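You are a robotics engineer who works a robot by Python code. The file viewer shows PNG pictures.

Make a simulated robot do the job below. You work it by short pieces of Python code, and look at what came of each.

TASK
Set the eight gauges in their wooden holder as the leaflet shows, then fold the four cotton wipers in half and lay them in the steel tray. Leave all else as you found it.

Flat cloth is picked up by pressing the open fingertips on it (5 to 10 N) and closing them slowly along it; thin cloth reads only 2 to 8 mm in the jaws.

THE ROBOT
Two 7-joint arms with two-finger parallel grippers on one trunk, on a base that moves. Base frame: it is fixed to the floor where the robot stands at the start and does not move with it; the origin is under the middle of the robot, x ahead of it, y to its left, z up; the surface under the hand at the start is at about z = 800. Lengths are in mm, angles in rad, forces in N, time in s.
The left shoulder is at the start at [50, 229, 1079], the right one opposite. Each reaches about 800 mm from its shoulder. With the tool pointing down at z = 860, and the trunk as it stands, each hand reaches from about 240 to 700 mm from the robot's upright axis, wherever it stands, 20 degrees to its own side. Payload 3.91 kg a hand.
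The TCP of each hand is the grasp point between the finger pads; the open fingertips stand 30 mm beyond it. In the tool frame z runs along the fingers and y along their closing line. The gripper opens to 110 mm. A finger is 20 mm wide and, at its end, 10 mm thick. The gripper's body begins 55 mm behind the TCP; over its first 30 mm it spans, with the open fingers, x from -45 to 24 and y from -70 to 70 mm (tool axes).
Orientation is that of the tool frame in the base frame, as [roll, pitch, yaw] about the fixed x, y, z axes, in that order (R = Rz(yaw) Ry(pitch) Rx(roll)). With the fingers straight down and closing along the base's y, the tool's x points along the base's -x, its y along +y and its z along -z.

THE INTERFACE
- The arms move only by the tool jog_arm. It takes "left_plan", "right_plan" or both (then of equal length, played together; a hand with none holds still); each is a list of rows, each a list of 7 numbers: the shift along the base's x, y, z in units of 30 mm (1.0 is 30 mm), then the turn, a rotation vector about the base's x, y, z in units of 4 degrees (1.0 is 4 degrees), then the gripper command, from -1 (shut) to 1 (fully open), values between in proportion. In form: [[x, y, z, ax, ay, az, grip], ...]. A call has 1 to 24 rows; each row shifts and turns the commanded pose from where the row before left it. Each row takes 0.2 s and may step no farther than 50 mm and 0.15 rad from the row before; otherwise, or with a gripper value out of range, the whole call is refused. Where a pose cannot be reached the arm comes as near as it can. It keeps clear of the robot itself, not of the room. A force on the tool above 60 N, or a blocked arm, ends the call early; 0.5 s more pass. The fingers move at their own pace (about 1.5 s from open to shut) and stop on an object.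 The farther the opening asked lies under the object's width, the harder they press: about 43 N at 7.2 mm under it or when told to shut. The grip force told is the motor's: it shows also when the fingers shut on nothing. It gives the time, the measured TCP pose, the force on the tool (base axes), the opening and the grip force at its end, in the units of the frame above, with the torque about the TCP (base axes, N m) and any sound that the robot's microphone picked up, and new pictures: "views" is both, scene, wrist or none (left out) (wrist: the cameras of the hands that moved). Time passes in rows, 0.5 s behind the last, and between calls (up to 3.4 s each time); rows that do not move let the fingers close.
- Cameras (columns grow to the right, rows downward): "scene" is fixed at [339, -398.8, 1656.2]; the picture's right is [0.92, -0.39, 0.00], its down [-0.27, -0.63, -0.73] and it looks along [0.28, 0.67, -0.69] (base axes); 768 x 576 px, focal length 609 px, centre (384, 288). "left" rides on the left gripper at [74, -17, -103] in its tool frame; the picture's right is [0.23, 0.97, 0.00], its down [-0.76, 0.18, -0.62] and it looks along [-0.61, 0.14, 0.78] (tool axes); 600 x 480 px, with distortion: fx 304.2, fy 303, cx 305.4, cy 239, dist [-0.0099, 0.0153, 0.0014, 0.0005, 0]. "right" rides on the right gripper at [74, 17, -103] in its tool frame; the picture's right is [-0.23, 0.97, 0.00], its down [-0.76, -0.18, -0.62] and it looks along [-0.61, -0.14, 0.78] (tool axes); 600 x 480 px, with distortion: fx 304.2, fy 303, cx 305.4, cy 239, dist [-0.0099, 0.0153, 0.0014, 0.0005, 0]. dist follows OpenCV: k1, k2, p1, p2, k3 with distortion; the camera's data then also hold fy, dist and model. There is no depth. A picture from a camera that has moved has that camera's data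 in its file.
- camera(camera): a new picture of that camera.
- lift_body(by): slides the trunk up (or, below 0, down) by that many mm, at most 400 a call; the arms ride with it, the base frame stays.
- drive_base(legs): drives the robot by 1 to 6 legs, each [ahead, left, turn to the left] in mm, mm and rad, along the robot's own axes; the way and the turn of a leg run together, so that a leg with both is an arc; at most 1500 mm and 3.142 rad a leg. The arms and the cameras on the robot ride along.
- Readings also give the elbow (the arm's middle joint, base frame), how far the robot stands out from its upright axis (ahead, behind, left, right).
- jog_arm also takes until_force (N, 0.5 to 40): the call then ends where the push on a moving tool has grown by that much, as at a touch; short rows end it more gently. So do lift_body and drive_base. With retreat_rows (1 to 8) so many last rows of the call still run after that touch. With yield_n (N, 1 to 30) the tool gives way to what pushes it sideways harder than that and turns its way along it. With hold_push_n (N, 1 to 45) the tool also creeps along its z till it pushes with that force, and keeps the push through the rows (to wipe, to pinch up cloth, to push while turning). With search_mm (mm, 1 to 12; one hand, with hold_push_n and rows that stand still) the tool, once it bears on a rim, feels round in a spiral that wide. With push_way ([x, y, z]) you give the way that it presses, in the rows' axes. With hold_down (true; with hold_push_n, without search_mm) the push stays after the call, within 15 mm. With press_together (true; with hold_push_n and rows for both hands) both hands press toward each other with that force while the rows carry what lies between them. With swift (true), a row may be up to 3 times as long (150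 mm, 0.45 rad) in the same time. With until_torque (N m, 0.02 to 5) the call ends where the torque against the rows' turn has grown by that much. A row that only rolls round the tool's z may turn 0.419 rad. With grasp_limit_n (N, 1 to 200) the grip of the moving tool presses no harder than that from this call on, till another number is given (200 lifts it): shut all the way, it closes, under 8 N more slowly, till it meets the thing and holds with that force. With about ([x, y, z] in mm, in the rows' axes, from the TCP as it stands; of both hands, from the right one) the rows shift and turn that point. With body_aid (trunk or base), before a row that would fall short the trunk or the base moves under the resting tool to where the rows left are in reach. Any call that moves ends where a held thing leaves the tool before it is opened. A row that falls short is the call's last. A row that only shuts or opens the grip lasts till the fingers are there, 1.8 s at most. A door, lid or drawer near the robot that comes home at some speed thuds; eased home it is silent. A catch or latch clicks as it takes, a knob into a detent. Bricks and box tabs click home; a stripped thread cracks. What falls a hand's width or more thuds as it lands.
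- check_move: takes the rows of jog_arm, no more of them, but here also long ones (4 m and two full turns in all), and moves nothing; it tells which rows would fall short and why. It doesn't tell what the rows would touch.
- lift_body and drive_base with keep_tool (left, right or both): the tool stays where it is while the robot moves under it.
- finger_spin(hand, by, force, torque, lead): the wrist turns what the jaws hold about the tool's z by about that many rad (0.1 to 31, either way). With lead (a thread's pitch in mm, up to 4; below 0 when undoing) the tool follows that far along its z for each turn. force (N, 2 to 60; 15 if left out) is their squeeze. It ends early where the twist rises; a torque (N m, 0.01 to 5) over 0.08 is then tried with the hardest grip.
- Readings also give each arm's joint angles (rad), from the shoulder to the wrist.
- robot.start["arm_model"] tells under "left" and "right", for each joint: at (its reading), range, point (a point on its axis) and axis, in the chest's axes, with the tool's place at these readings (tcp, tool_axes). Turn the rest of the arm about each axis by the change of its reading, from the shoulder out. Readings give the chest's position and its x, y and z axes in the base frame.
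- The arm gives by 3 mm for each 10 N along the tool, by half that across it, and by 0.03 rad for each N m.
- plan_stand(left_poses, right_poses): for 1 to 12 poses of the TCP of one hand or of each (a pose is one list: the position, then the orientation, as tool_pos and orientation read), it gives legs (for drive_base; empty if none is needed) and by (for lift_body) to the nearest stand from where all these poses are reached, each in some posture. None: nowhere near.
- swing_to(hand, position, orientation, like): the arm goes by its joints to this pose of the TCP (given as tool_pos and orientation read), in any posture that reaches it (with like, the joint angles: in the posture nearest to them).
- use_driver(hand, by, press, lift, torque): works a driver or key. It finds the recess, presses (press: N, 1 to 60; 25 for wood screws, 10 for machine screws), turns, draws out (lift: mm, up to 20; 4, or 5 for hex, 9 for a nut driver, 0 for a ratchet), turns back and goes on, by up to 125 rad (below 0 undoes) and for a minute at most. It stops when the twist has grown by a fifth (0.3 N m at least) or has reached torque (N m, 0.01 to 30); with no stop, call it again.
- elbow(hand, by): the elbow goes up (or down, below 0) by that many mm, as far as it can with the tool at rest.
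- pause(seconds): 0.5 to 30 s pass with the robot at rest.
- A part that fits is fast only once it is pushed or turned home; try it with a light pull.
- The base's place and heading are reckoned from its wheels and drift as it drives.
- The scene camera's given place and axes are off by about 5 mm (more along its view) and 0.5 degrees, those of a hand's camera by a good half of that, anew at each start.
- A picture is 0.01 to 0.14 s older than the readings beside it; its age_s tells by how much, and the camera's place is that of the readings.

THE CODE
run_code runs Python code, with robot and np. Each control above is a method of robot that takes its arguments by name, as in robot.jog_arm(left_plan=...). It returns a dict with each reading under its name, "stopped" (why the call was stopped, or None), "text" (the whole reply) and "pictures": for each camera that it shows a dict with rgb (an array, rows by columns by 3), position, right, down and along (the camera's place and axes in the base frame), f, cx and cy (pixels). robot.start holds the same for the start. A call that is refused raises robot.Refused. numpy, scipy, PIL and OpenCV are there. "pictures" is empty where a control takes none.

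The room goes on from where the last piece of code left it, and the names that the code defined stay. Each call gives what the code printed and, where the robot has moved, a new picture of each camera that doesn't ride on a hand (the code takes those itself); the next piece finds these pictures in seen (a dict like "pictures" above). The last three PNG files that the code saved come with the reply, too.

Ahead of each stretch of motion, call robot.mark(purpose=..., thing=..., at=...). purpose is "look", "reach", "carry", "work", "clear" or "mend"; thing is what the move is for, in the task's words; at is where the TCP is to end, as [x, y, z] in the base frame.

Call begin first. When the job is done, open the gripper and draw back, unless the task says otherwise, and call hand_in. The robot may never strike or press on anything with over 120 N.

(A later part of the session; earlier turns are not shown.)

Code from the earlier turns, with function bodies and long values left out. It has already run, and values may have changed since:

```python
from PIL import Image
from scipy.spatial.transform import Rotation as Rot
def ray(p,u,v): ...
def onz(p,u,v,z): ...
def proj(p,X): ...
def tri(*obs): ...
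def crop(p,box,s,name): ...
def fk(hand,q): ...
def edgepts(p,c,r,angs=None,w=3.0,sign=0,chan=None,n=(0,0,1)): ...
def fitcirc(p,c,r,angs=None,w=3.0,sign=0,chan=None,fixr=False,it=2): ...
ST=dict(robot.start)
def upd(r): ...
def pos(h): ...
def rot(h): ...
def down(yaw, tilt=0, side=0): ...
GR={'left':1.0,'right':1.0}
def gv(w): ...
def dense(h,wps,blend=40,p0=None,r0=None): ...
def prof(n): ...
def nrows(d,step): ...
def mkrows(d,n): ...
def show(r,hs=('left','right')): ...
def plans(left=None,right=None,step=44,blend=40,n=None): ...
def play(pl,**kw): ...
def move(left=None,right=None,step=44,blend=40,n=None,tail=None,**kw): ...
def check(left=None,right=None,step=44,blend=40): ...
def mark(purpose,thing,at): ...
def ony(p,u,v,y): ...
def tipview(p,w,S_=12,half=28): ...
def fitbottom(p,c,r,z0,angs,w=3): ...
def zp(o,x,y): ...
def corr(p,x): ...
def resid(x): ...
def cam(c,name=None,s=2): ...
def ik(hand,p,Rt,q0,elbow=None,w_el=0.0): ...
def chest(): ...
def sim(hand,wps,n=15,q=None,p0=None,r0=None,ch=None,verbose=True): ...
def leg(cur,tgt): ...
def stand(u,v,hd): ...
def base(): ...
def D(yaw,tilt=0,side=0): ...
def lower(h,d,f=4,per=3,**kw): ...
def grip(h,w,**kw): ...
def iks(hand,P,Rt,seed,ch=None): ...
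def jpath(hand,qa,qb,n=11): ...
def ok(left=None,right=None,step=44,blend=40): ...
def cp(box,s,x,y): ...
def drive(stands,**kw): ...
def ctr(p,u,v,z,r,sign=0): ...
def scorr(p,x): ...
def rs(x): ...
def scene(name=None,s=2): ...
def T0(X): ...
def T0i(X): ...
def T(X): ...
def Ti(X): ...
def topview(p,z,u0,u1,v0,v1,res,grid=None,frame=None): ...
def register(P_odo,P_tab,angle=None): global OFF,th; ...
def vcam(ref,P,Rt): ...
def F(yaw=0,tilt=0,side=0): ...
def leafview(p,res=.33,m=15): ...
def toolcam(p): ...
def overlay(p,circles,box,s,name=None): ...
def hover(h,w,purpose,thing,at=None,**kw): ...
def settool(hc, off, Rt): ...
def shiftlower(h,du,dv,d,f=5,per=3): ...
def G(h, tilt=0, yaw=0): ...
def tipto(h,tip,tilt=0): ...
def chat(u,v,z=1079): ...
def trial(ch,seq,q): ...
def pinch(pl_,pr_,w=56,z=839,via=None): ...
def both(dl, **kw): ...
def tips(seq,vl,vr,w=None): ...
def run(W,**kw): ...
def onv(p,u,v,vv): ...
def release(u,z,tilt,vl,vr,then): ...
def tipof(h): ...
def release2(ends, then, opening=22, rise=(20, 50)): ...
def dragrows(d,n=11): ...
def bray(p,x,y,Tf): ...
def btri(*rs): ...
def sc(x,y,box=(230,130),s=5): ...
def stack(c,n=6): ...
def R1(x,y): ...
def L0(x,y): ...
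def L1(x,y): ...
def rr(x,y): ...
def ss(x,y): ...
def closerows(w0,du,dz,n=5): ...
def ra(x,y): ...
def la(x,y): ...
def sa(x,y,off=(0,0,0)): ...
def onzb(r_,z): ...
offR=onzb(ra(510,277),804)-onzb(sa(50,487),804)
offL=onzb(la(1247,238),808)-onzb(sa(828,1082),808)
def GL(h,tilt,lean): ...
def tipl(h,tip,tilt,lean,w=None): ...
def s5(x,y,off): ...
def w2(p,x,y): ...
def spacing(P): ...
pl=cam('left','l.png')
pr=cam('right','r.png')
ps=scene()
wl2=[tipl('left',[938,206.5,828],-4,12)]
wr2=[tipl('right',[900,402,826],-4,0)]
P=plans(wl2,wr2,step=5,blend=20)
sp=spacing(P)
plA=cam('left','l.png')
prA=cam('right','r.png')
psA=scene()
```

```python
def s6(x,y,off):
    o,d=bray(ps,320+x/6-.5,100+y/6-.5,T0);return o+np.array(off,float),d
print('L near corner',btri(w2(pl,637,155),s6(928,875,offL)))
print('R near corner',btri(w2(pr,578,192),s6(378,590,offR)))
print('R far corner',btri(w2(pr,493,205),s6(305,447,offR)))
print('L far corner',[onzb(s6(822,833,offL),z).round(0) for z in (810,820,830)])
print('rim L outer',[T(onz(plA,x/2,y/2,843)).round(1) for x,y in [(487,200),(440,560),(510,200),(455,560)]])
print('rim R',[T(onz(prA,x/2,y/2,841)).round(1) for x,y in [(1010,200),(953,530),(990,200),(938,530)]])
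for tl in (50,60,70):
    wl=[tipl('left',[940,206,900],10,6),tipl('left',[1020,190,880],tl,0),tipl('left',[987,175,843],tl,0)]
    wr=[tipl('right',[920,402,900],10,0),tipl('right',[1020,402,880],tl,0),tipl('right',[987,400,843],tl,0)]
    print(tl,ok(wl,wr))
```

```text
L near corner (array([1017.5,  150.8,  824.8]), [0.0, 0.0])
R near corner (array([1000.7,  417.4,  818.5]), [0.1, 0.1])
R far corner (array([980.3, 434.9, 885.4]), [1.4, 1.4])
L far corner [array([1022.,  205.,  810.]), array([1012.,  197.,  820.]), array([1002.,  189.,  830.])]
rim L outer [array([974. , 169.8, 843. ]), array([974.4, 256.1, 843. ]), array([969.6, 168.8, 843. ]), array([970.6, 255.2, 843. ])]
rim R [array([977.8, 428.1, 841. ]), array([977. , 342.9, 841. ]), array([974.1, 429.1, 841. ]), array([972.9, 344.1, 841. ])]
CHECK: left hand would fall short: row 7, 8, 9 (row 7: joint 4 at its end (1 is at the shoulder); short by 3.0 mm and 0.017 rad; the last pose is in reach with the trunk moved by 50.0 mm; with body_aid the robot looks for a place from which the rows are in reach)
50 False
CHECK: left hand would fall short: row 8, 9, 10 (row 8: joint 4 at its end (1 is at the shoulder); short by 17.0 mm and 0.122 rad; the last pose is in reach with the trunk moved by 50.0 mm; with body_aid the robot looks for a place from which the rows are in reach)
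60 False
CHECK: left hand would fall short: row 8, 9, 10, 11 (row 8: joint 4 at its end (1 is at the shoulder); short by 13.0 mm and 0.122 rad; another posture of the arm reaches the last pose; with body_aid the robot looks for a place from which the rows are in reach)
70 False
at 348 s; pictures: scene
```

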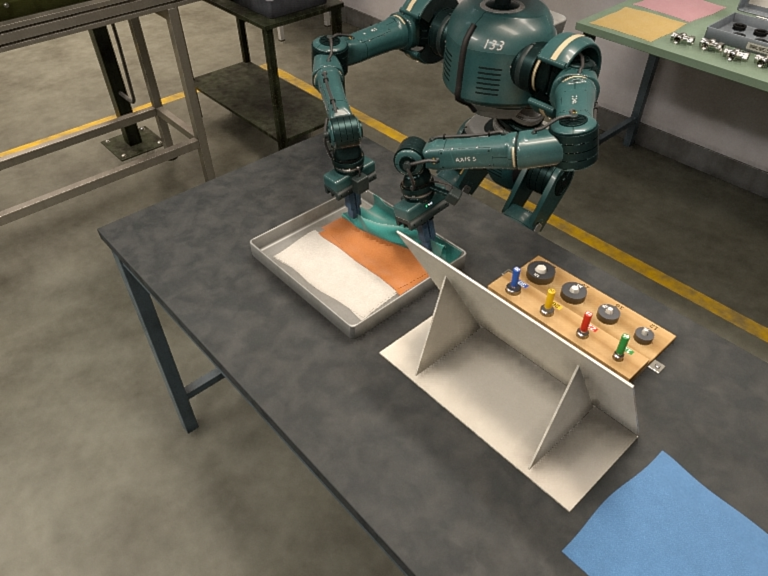

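```python
wl=[tipl('left',[955,207,905],0,12),tipl('left',[985,207,955],0,12),tipl('left',[1012,207,945],0,12),tipl('left',[1008,207,909],0,12),
    tipl('left',[975,207,909],0,12),tipl('left',[956,207,905],0,12),tipl('left',[939,207,890],0,12),tipl('left',[935,207,860],0,12),tipl('left',[935,207,836],0,12)]
wr=[tipl('right',[935,401,925],0,0),tipl('right',[980,401,1000],0,0),tipl('right',[1014,401,992],0,0),tipl('right',[1012,401,956],0,0),
    tipl('right',[972,401,956],0,0),tipl('right',[945,401,950],0,0),tipl('right',[917,401,925],0,0),tipl('right',[906,401,885],0,0),tipl('right',[905,401,840],0,0)]
def paired(wl,wr,step):
    # waypoint-synchronised rows for both hands, lightly smoothed
    from scipy.spatial.transform import Slerp
    Pp={h:np.array([pos(h)]+[w_[0] for w_ in ws]) for h,ws in(('left',wl),('right',wr))}
    Rr={h:Rot.concatenate([rot(h)]+[w_[1] for w_ in ws]) for h,ws in(('left',wl),('right',wr))}
    seg=np.max([np.linalg.norm(np.diff(Pp[h],axis=0),axis=1) for h in Pp]+[(Rr[h][1:]*Rr[h][:-1].inv()).magnitude()*step/0.11 for h in Pp],axis=0)
    s=np.r_[0,np.cumsum(seg)];n=int(np.ceil(s[-1]/step))+1
    v=np.ones(n);v[0]=v[-1]=0.5;t=np.r_[0,np.cumsum(v)];t=t/t[-1]*s[-1];t[-1]=s[-1]
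    out={}
    for h,ws in(('left',wl),('right',wr)):
        X=np.array([np.interp(t,s,Pp[h][:,i]) for i in range(3)]).T;Q=Slerp(s,Rr[h])(np.clip(t,0,s[-1]))
        g=[GR[h]]
        for w_ in ws: g.append(g[-1] if w_[2] is None else gv(w_[2]))
        gg=np.interp(t,s,g)
        out[h+'_plan']=[[*((X[i+1]-X[i])/30),*(np.degrees((Q[i+1]*Q[i].inv()).as_rotvec())/4),float(np.clip(gg[i+1],-1,1))] for i in range(n)]
    return out
P=paired(wl,wr,17);sp=spacing(P);print(len(sp),sp)
if sp.max()<=203 and ok(wl,wr): r=play(P)
print(tipof('left'),tipof('right'))
plA=cam('left','l.png'); prA=cam('right','r.png'); psA=scene(); crop(psA,(320,130,500,300),7,'c.png')
```

```text
28 [197. 196. 196. 195. 195. 195. 194. 195. 195. 196. 197. 198. 198. 198.
 198. 198. 198. 198. 198. 198. 197. 197. 197. 196. 196. 195. 195. 195.]
t 354.7 stopped: None
  left [763.7 502.2 864.6] T [935.2 213.6 864.6] yaw/tilt/side [106.  -12.   -0.1] F [0.1, -0.3, 0.4] w 2.4 gf 25.9 q [1.71, 0.69, -1.84, 1.74, 1.54, -1.56, -0.52] elb [981.2, 352.8, 1106.9]
  right [683.  673.8 869.6] T [905.  400.8 869.6] yaw/tilt/side [-73.9  -0.    0. ] F [-0.1, -0.6, 0.3] w 2.2 gf 28.1 q [1.6, 0.11, -1.68, 1.26, 1.63, -1.48, -0.43] elb [745.9, 966.9, 1085.0]
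  base [1158.0, 829.0, -2.868] chest z 1078.3 | left joints allow a turn about the tool's z of: [2.443, -3.491] / right joints allow a turn about the tool's z of: [3.491, -2.443]
[935.2 207.3 835.3] [905.  400.8 839.6]
at 355 s; pictures: scene, l.png, r.png, c.png
```

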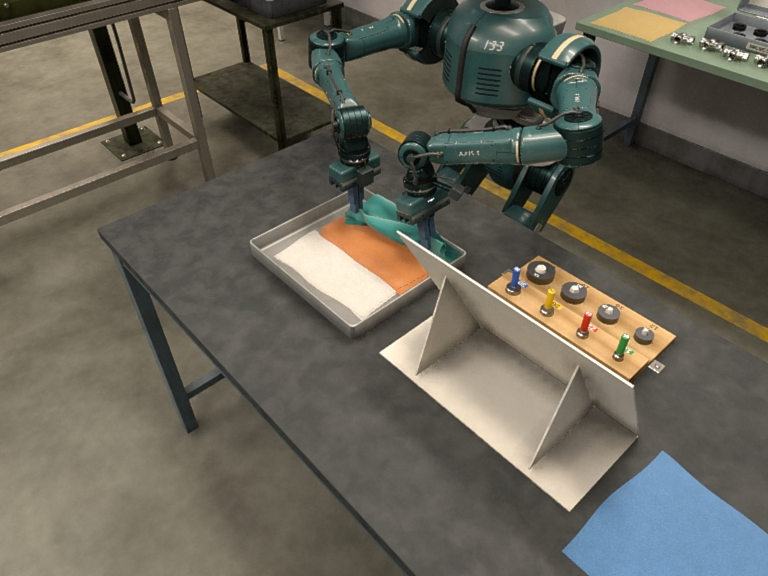

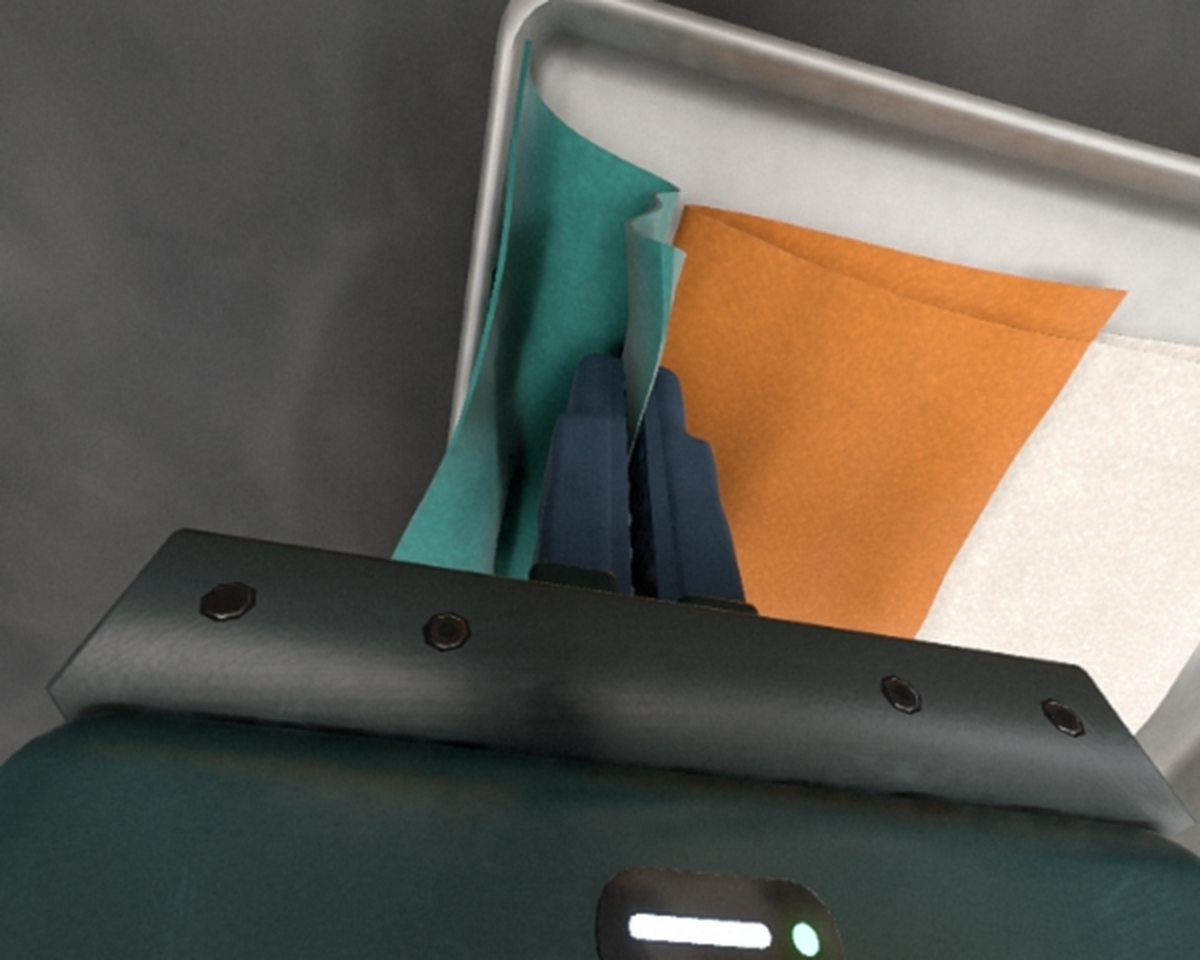

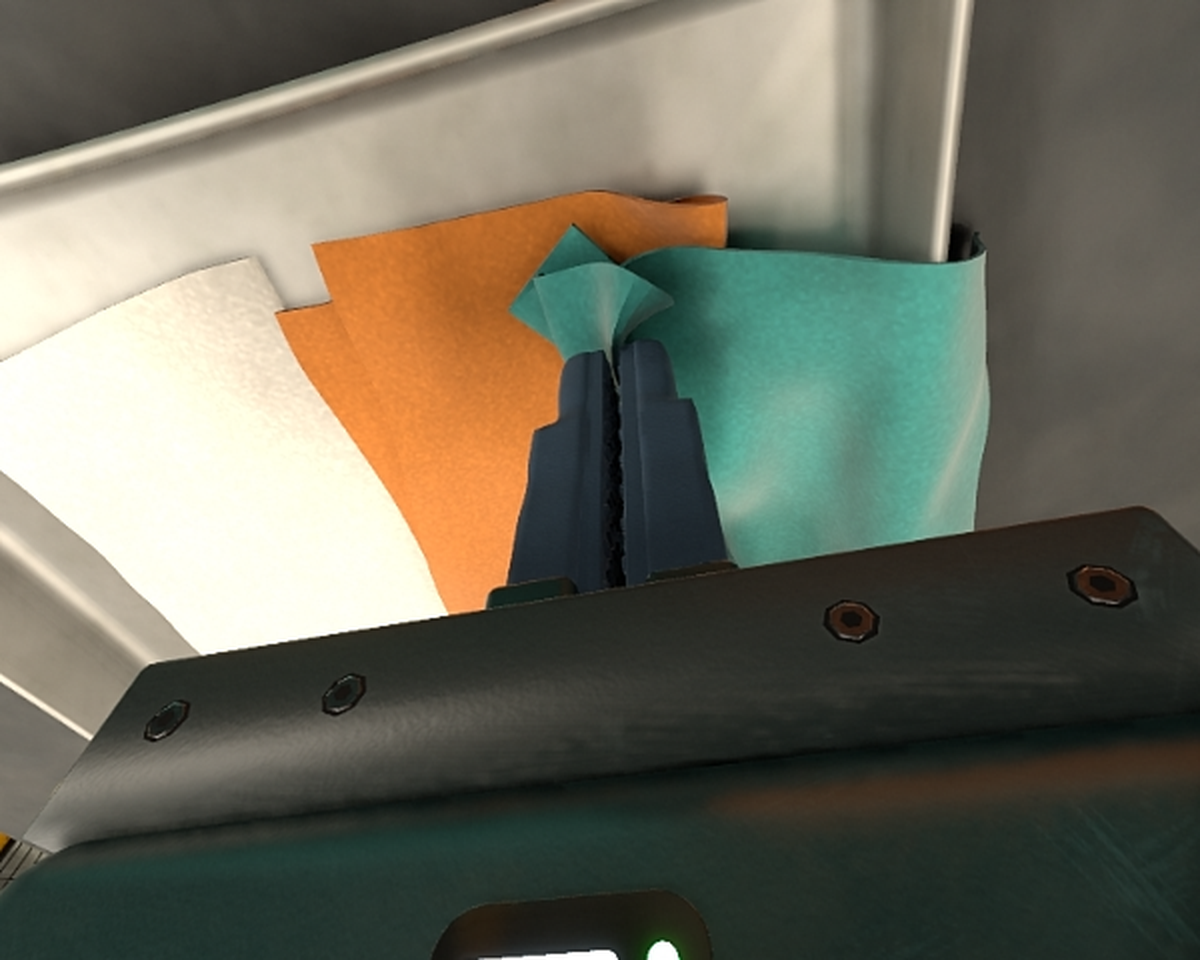

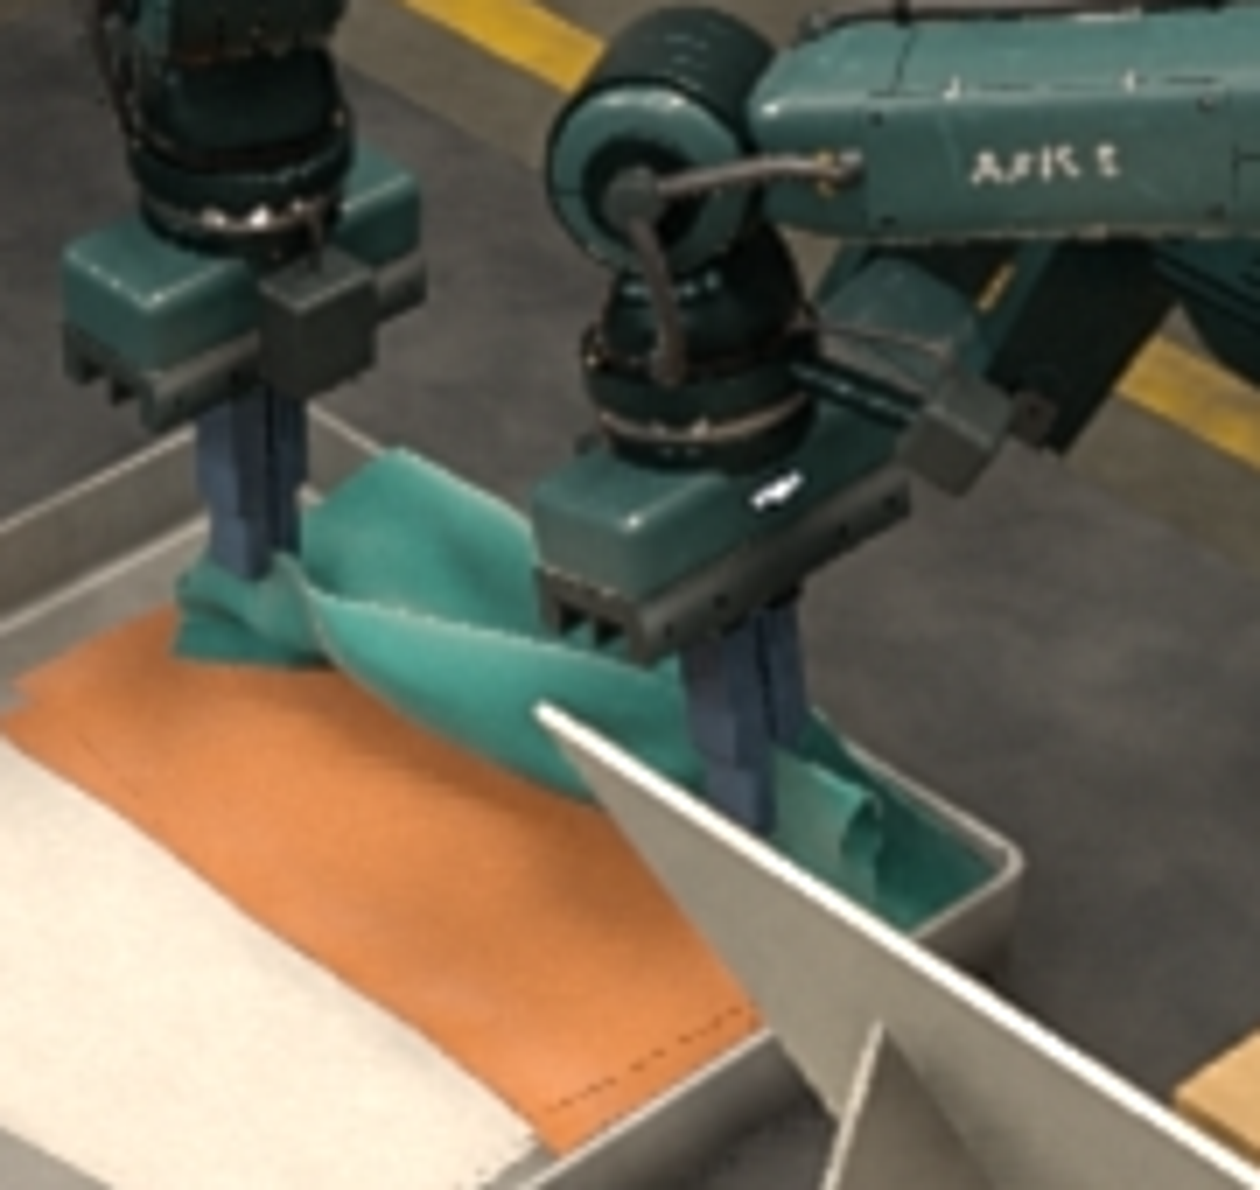

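```python
rows=[[0]*6+[gv(12)],[0]*6+[gv(22)],[0]*6+[gv(22)]]
GR['right']=gv(22)
wr=[tipl('right',[907,402,885],4,0,26),tipl('right',[1000,385,895],35,0,40),tipl('right',[1022,345,868],52,0,44)]
mark('mend','teal wiper (take its hem)',wr[-1][0])
if ok(None,wr): r=play({'right_plan':rows+plans(None,wr,step=28,blend=30)['right_plan']})
print(tipof('right'))
prA=stack('right');crop(prA,(60,20,560,340),2.8,'r.png');plA=cam('left','l.png'); psA=scene(); crop(psA,(320,130,500,300),7,'c.png')
```

```text
t 358.8 stopped: None
  right [833.7 658.6 886.5] T [1045.7  344.5  886.5] yaw/tilt/side [-74.3  -0.2 -52. ] F [-0.1, 0.1, -0.6] w 43.7 gf 0.0 q [1.79, -0.18, -1.95, 2.04, 0.88, -1.7, 0.74] elb [784.1, 885.0, 1137.9]
  base [1158.0, 829.0, -2.868] chest z 1078.8 | right joints allow a turn about the tool's z of: [2.618, -1.745]
[1022.   344.8  868. ]
at 359 s; pictures: scene, r.png, l.png, c.png
```

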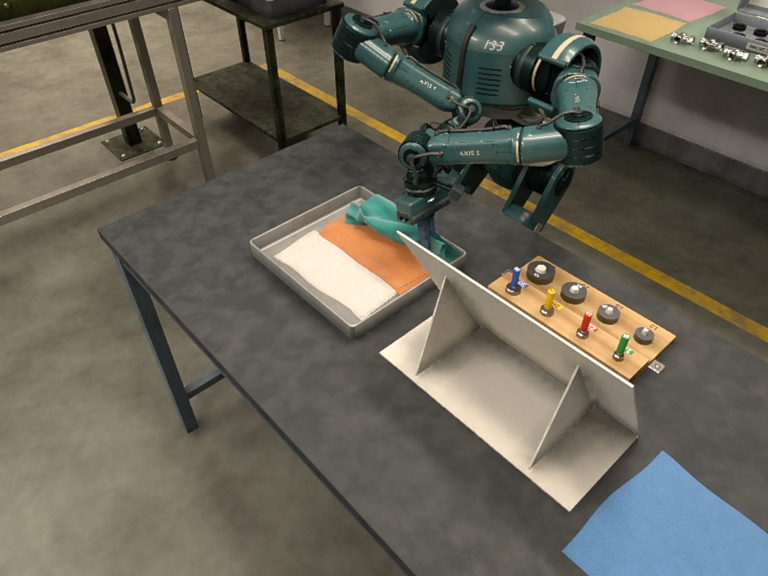

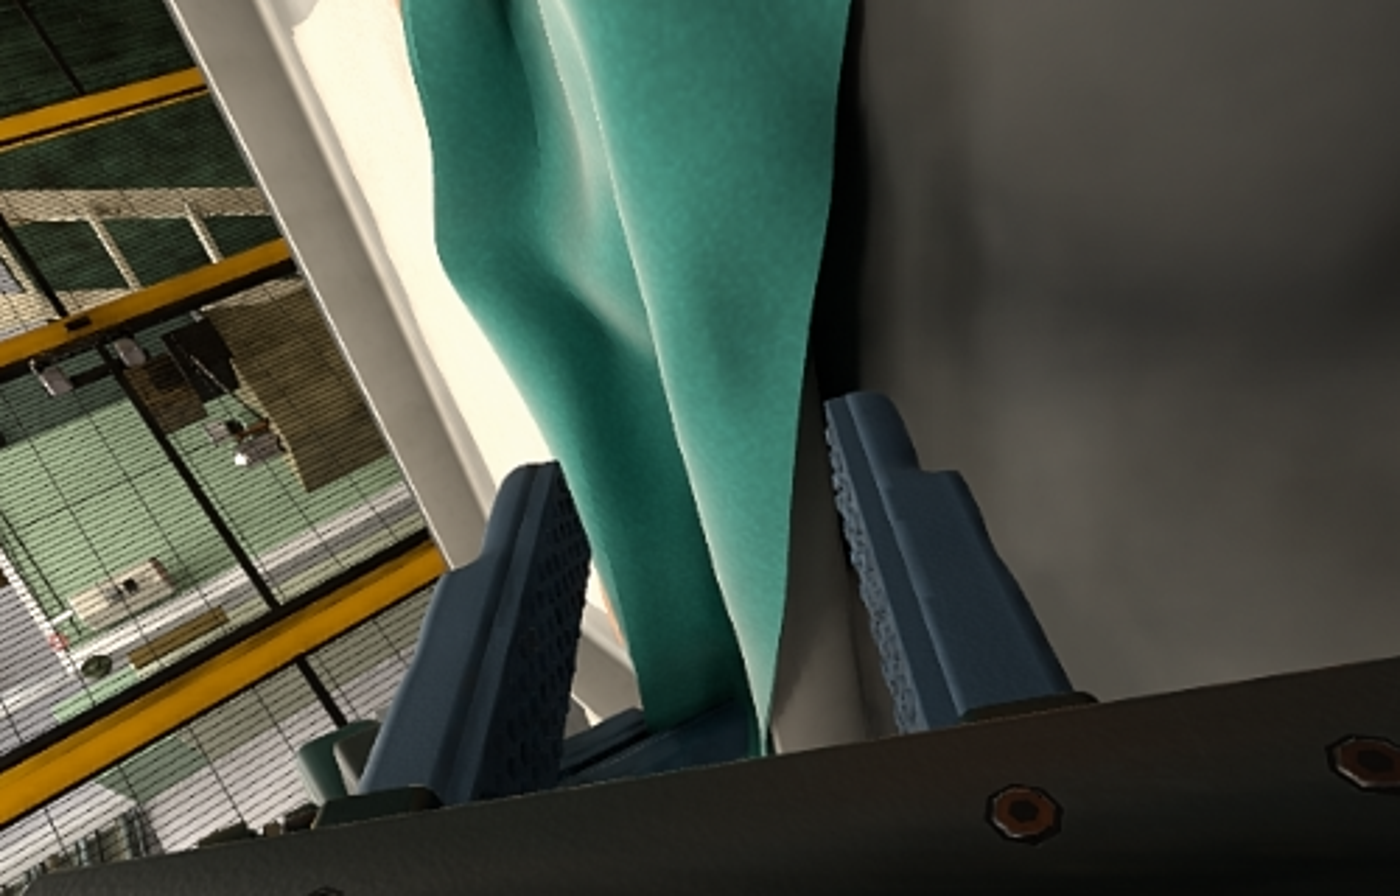

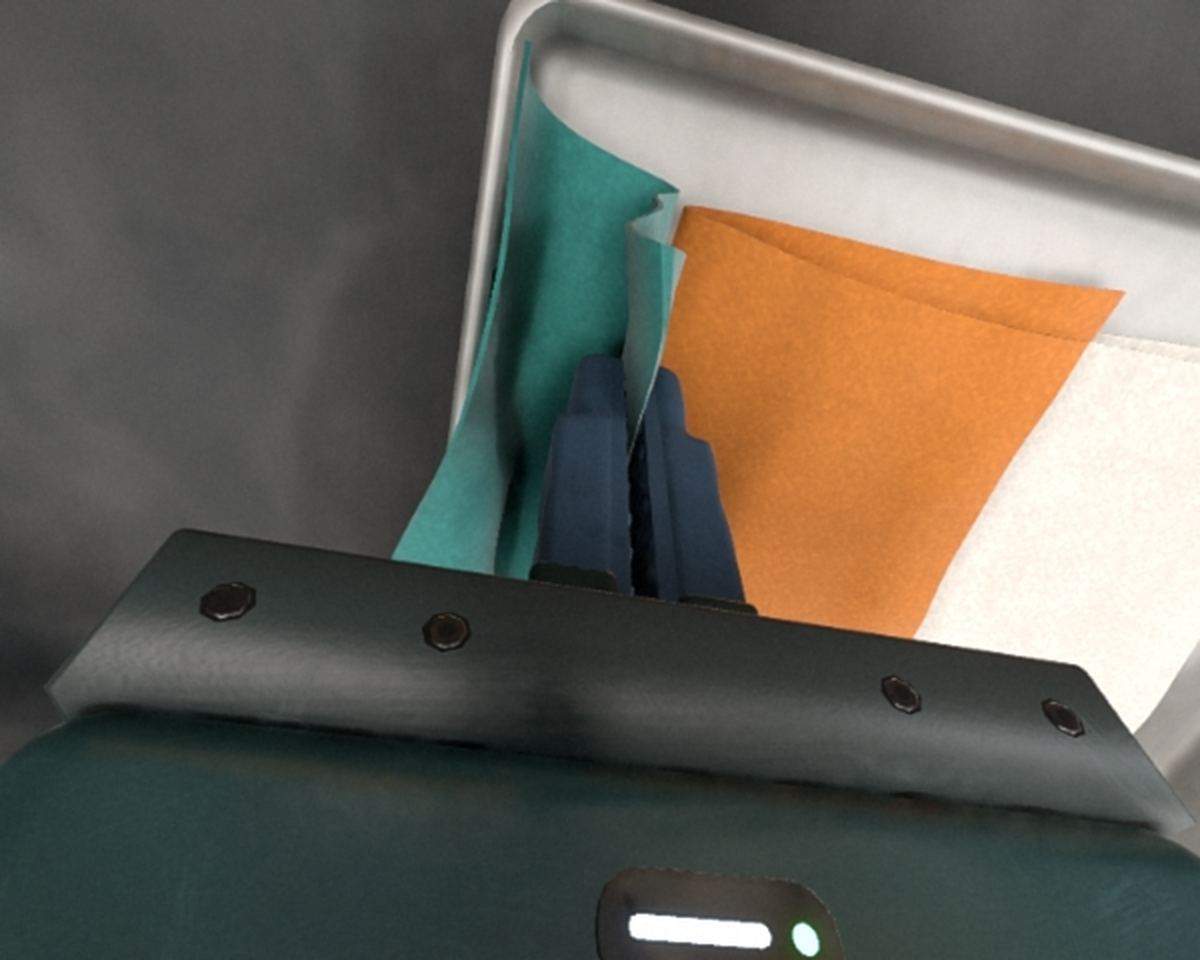

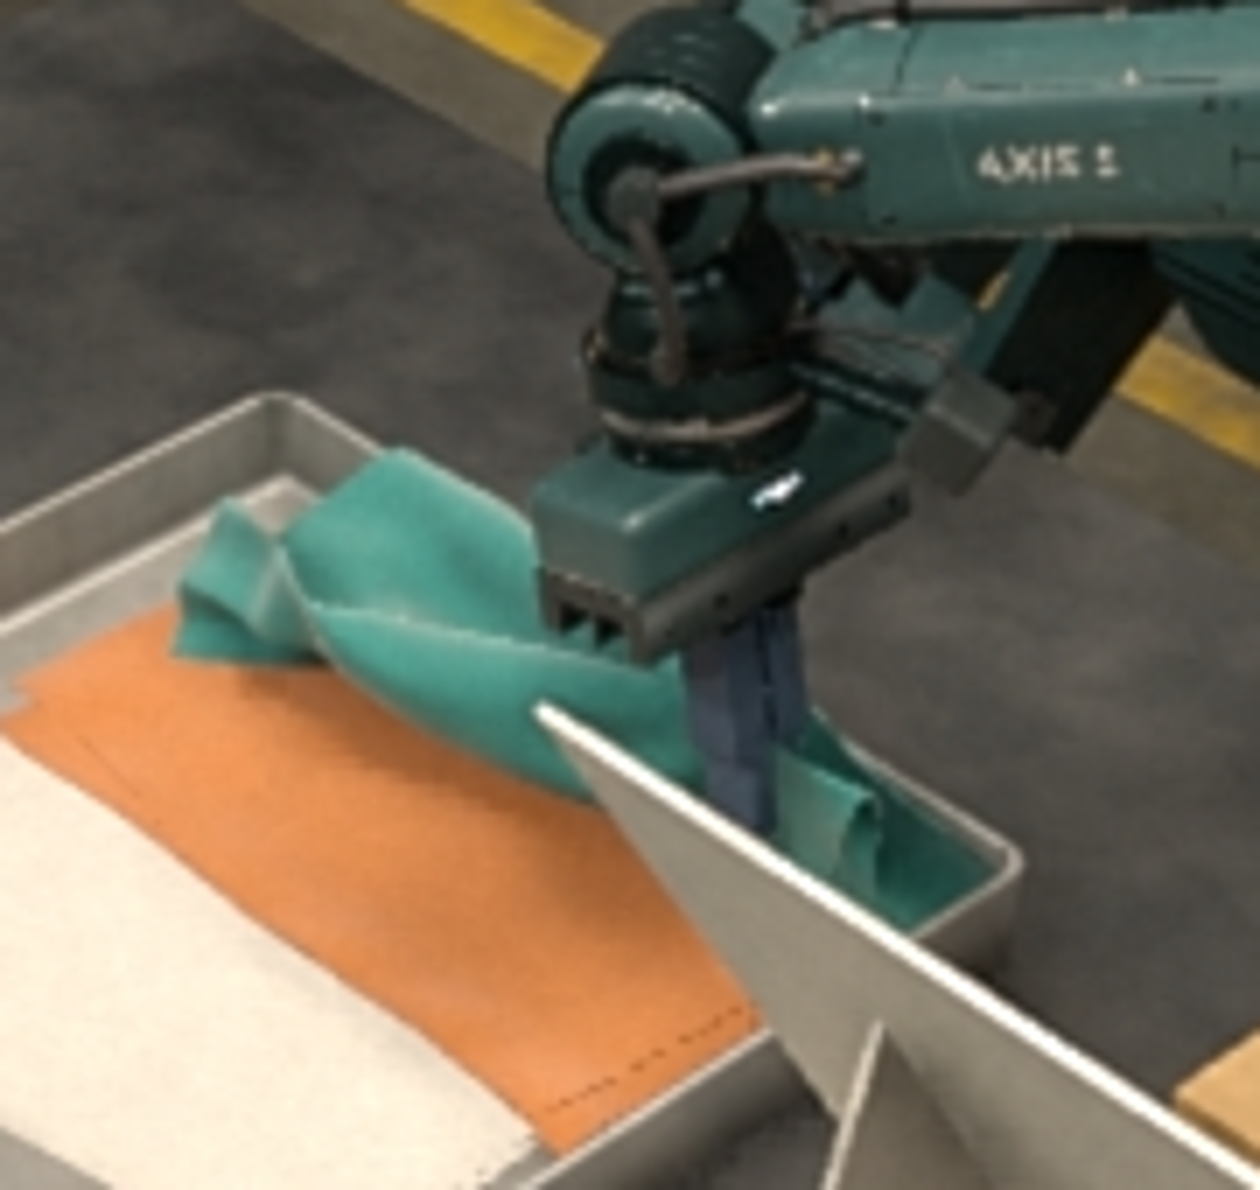

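```python
def rq(x,y): return bray(prA,60+x/2.8-.5,20+y/2.8-.5,T)
def onu(r_,u): o,d=r_;return (o+d*(u-o[0])/d[0]).round(0)
ed=np.array([(395,555),(420,505),(445,455),(470,390),(490,320),(508,220)],float)
ed=np.array([np.interp(np.linspace(0,len(ed)-1,200),np.arange(len(ed)),ed[:,i]) for i in(0,1)]).T
for q in [(850,0),(832,190),(815,300),(805,360),(790,540),(785,620),(778,680),(765,740)]:
    res=[btri(rq(*q),w2(plA,*s_)) for s_ in ed];k=int(np.argmin([x[1][0] for x in res]))
    print(q,[onu(rq(*q),u).tolist() for u in(982,990,998)],res[k])
print('crest',[onzb(rq(*q),846).round(0) for q in [(590,80),(640,290),(680,440),(720,600)]])
print('wall foot',[onzb(rq(*q),802).round(0) for q in [(850,560),(870,730)]])
```

```text
(850, 0) [[982.0, 400.0, 781.0], [990.0, 401.0, 789.0], [998.0, 402.0, 797.0]] (array([989.1, 369.5, 750.1]), [39.5, 39.5])
(832, 190) [[982.0, 367.0, 792.0], [990.0, 370.0, 799.0], [998.0, 372.0, 807.0]] (array([986.8, 342.9, 768.9]), [29.0, 29.0])
(815, 300) [[982.0, 346.0, 801.0], [990.0, 350.0, 808.0], [998.0, 354.0, 816.0]] (array([985.6, 325.5, 783.3]), [22.9, 22.9])
(805, 360) [[982.0, 334.0, 807.0], [990.0, 338.0, 814.0], [998.0, 343.0, 821.0]] (array([985.1, 315.4, 792.1]), [19.6, 19.6])
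(790, 540) [[982.0, 290.0, 822.0], [990.0, 297.0, 828.0], [998.0, 303.0, 834.0]] (array([985.7, 284.2, 818.5]), [7.2, 7.2])
(785, 620) [[982.0, 267.0, 829.0], [990.0, 275.0, 834.0], [998.0, 283.0, 840.0]] (array([986.8, 270.1, 831.2]), [1.3, 1.3])
(778, 680) [[982.0, 249.0, 836.0], [990.0, 258.0, 841.0], [998.0, 267.0, 846.0]] (array([981.5, 248.6, 835.2]), [0.0, 0.0])
(765, 740) [[982.0, 232.0, 845.0], [990.0, 241.0, 850.0], [998.0, 251.0, 855.0]] (array([973.9, 221.8, 840. ]), [0.0, 0.0])
crest [array([984., 402., 846.]), array([982., 366., 846.]), array([981., 332., 846.]), array([980., 285., 846.])]
wall foot [array([982., 271., 802.]), array([979., 198., 802.])]
at 359 s; pictures: none, as the robot has not moved
```

```python
def byA(h,A,tilt,w,lean=0):
    t=np.radians(tilt);return tipl(h,[A[0]-w/2*np.cos(t),A[1],A[2]+w/2*np.sin(t)],tilt,lean,w)
wl=[tipl('left',[935,207,835],-6,0)]
wr=[byA('right',[1012,310,818],52,44),byA('right',[984,306,818],52,44),byA('right',[984,306,828],52,44)]
if ok(wl,wr): r=move(wl,wr,step=12,blend=6)
print(tipof('right'))
prA=stack('right');crop(prA,(60,20,560,340),2.8,'r.png');plA=cam('left','l.png'); psA=scene(); crop(psA,(320,130,500,300),7,'c.png')
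```

```text
t 361.2 stopped: None
  left [761.6 494.  865.1] T [930.9 206.3 865.1] yaw/tilt/side [105.9   0.1  -6.1] F [0.1, -0.6, 0.1] w 2.4 gf 26.3 q [1.65, 0.77, -1.76, 1.65, 1.7, -1.5, -0.7] elb [998.9, 338.0, 1094.9]
  right [794.7 608.2 863.7] T [994.3 306.9 863.7] yaw/tilt/side [-73.8   0.1 -52.2] F [-0.5, 0.0, -0.9] w 43.7 gf 0.0 q [1.74, -0.24, -2.0, 1.78, 0.83, -1.54, 0.62] elb [790.1, 869.9, 1122.0]
  base [1158.0, 829.0, -2.868] chest z 1079.4 | left joints allow a turn about the tool's z of: [2.269, -3.665] / right joints allow a turn about the tool's z of: [3.491, -1.396]
[970.6 306.8 845.3]
at 361 s; pictures: scene, r.png, l.png, c.png
```

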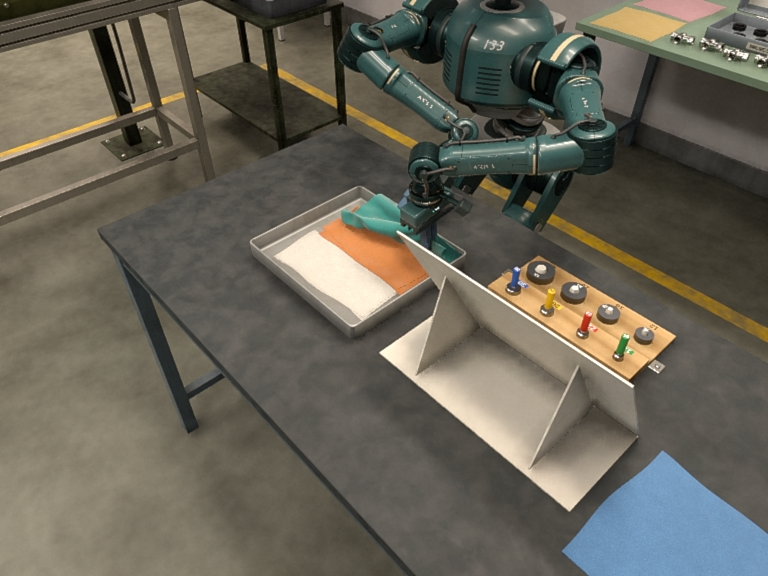

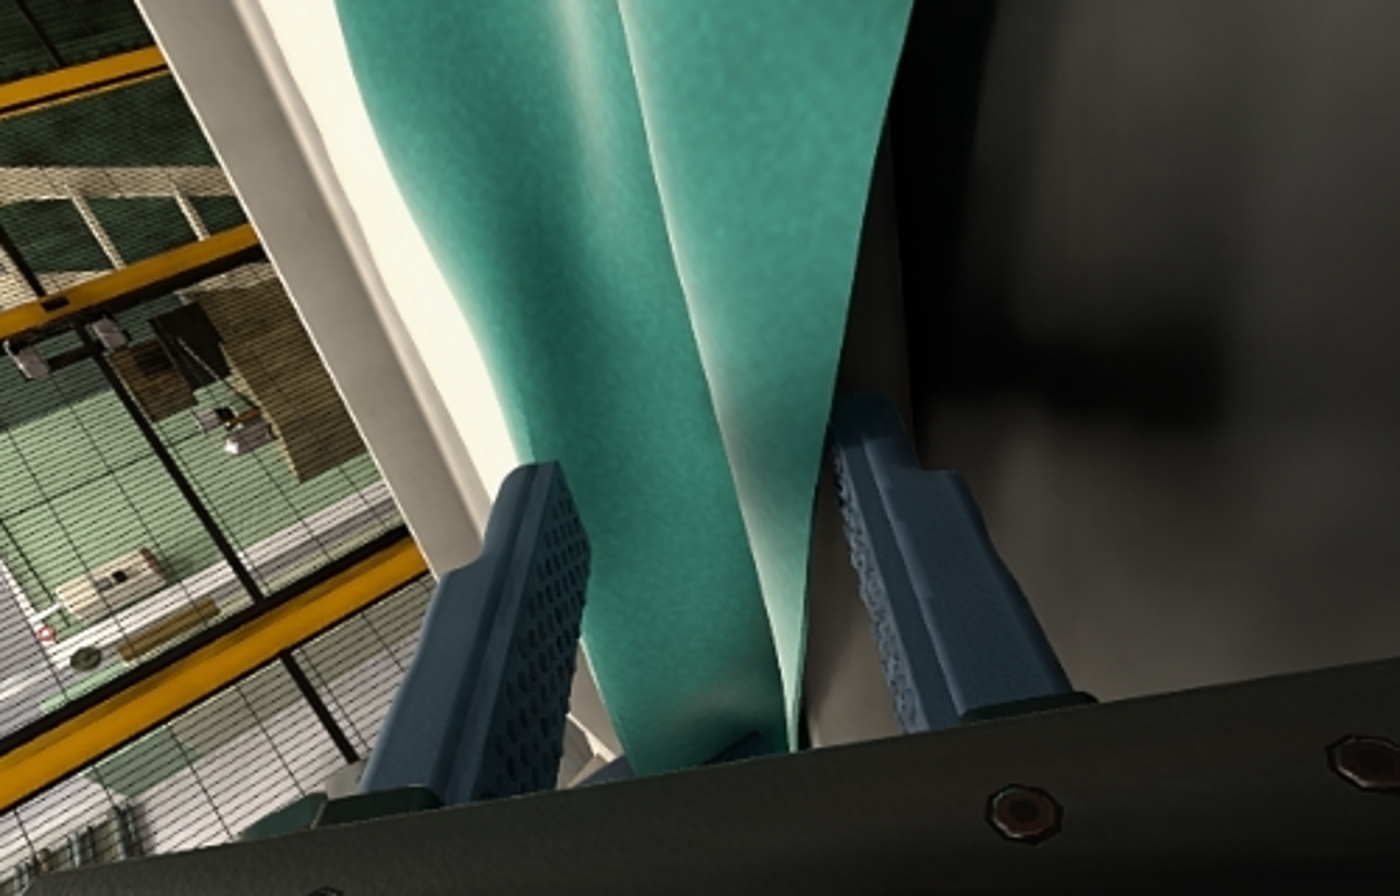

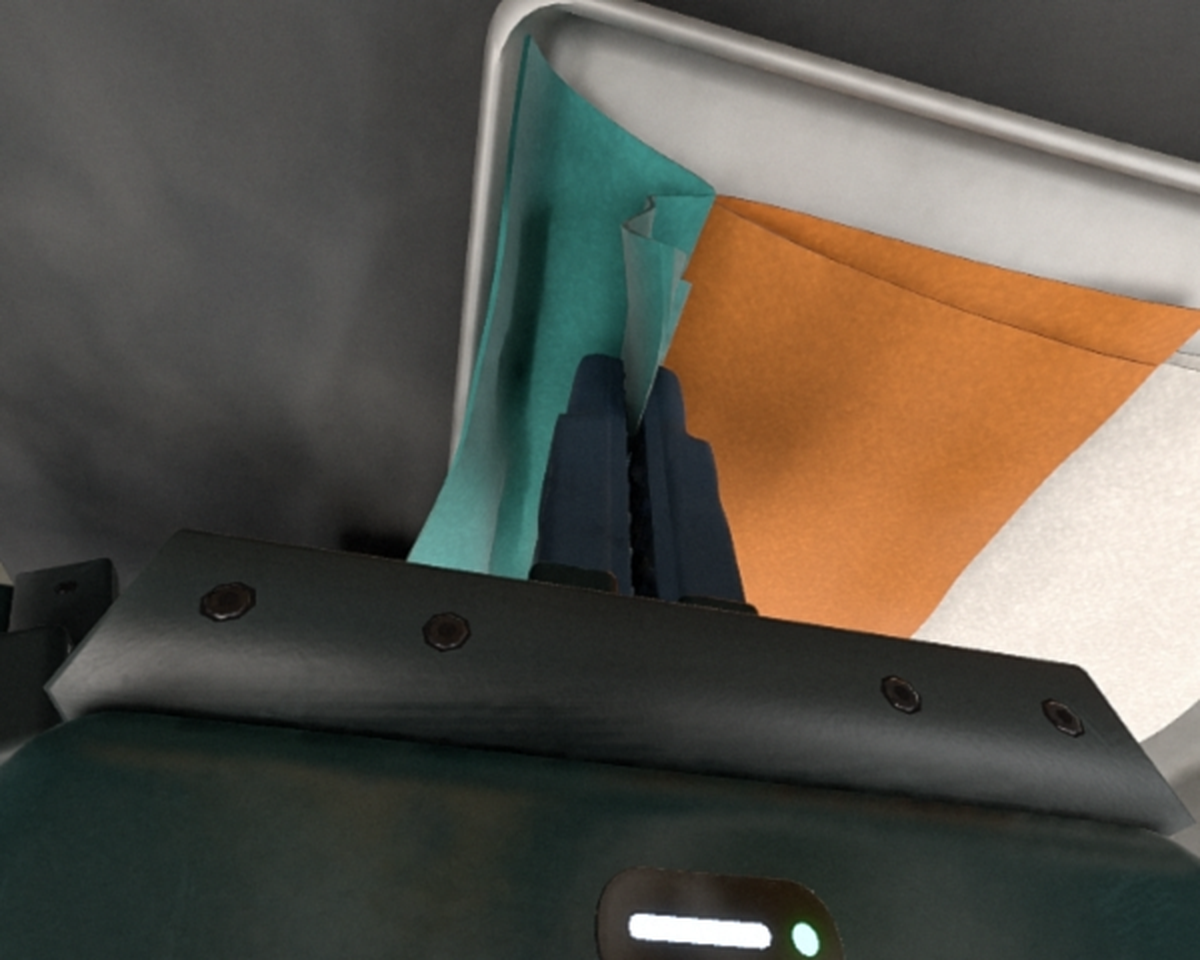

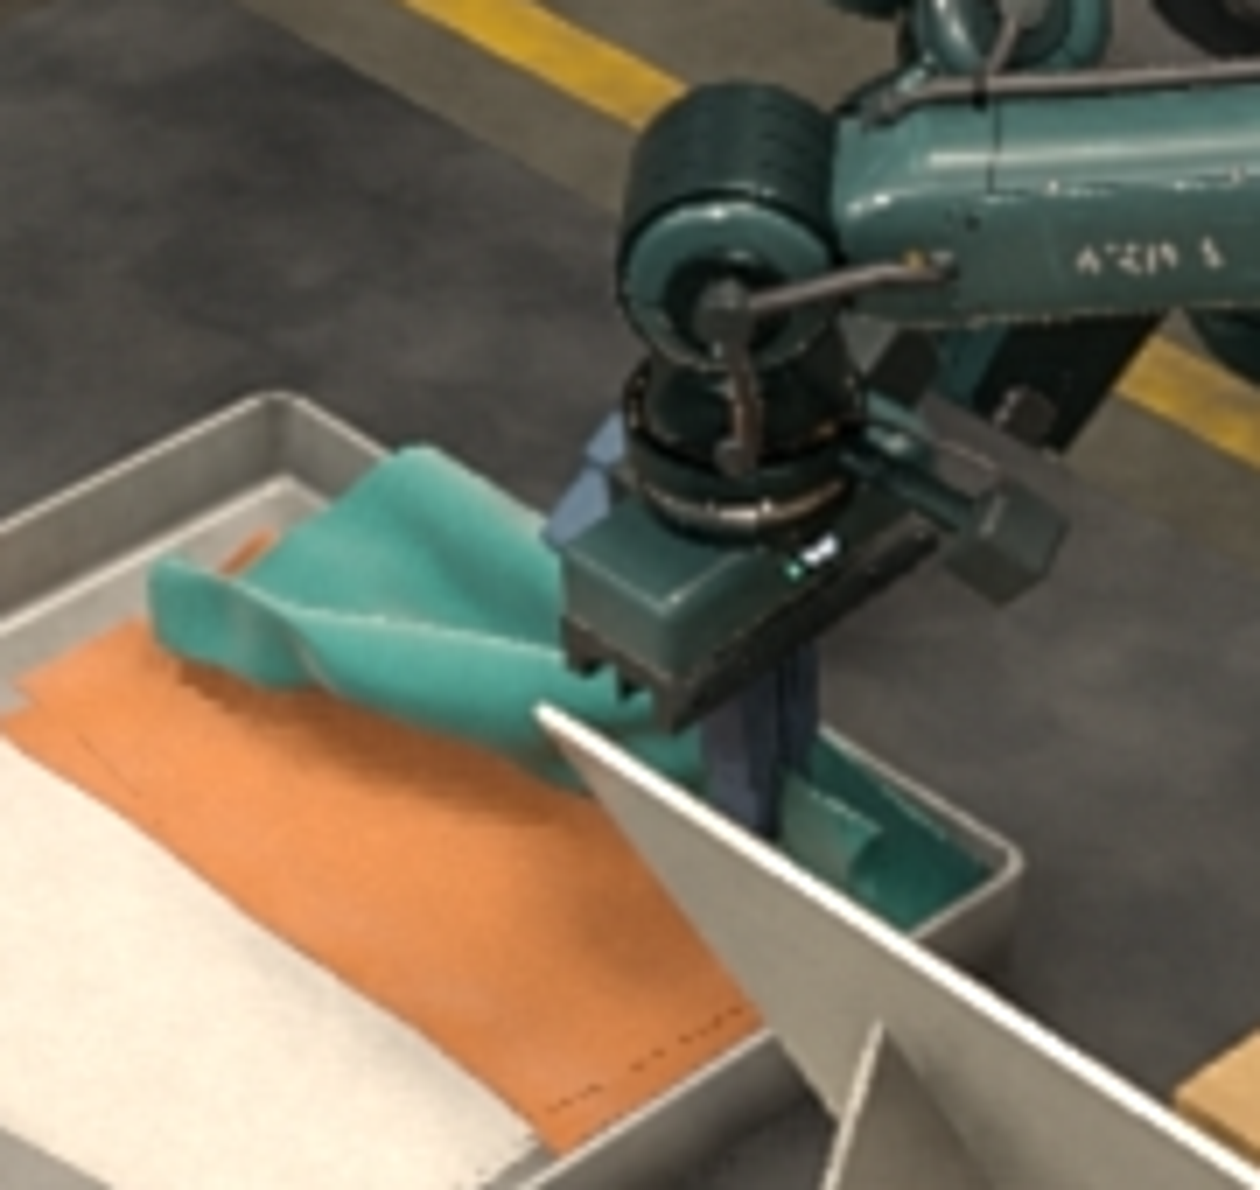

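```python
import inspect
ps=scene()
print(tipof('left'),tipof('right'))
print({k:ST[k] for k in ST if k not in('text','pictures','arm_model')})
pl_=stack('left');pr_=stack('right')
Image.fromarray(pl_['rgb']).resize((1200,960),Image.BICUBIC).save('l.png')
Image.fromarray(pr_['rgb']).resize((1200,960),Image.BICUBIC).save('r.png')
Image.fromarray(ps['rgb']).resize((1536,1152),Image.BICUBIC).save('s.png')
```

```text
[934.1 206.3 835.3] [970.6 306.8 845.3]
{'stopped': None, 'time': 361.2, 'left_tool_pos': [761.6, 494.0, 865.1], 'left_orientation': [-3.035, 0.002, -1.293], 'left_force': [0.1, -0.6, 0.1], 'left_ft_torque': [0.09, 0.05, 0.02], 'left_grip_width': 2.4, 'left_grasp_force': 26.3, 'left_joint angles': [1.651, 0.771, -1.761, 1.649, 1.702, -1.501, -0.705], 'left_elbow': [998.9, 338.0, 1094.9], 'right_tool_pos': [794.7, 608.2, 863.7], 'right_orientation': [-2.231, 0.002, 1.854], 'right_force': [-0.5, 0.0, -0.9], 'right_ft_torque': [-0.01, 0.07, 0.02], 'right_grip_width': 43.7, 'right_grasp_force': 0.0, 'right_joint angles': [1.742, -0.239, -2.005, 1.785, 0.826, -1.541, 0.621], 'right_elbow': [790.1, 869.9, 1122.0], 'trunk travel left (down, up)': [-299.0, 204.0], 'robot x, y, heading': [1158.0, 829.0, -2.868], 'stands out': [540.0, 300.0, 500.0, 300.0], 'chest position': [1158.2, 829.9, 1079.4], 'chest axes': [[-0.963, -0.2694, 0.0], [0.2694, -0.963, -0.0001], [0.0, -0.0001, 1.0]], "left joints allow a turn about the tool's z of": [2.269, -3.665], "right joints allow a turn about the tool's z of": [3.491, -1.396], 'left hand out of reach, approached as far as the arm can': 'row 4 (row 4: joint 1, 2 at its end (1 is at the shoulder); short by 4.0 mm and 0.0 rad)', 'stopped in row 5 (left hand)': "the force on the tool changed by as much as was asked; the commanded pose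 now lies on the row's line, as far along as the tool got", 'left_mean force': [0.27, 0.02, 0.07], 'right_mean force': [-0.26, -0.57, -0.55], 'stopped in row 6 (left hand)': "the force on the tool changed by as much as was asked; the commanded pose now lies on the row's line, as far along as the tool got", 'cut short': 'leg 2', 'stopped in row 5 (right hand)': "the force on the tool changed by as much as was asked; the commanded pose now lies on the row's line, as far along as the tool got", 'stopped in row 10 (left hand)': "the force on the tool changed by as much as was asked; the commanded pose now lies on the row's line, as far along as the tool got", 'stopped in row 9 (right hand)': "the force on the tool changed by as much as was asked; the commanded pose now lies on the row's line, as far along as the tool got", 'stopped in row 4 (right hand)': "the force on the tool changed by as much as was asked; the commanded pose now lies on the row's line, as far along as the tool got", 'stopped in row 10 (right hand)': "the force on the tool changed by as much as was asked; the commanded pose now lies on the row's line, as far along as the tool got"}
at 361 s; pictures: l.png, r.png, s.png
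```

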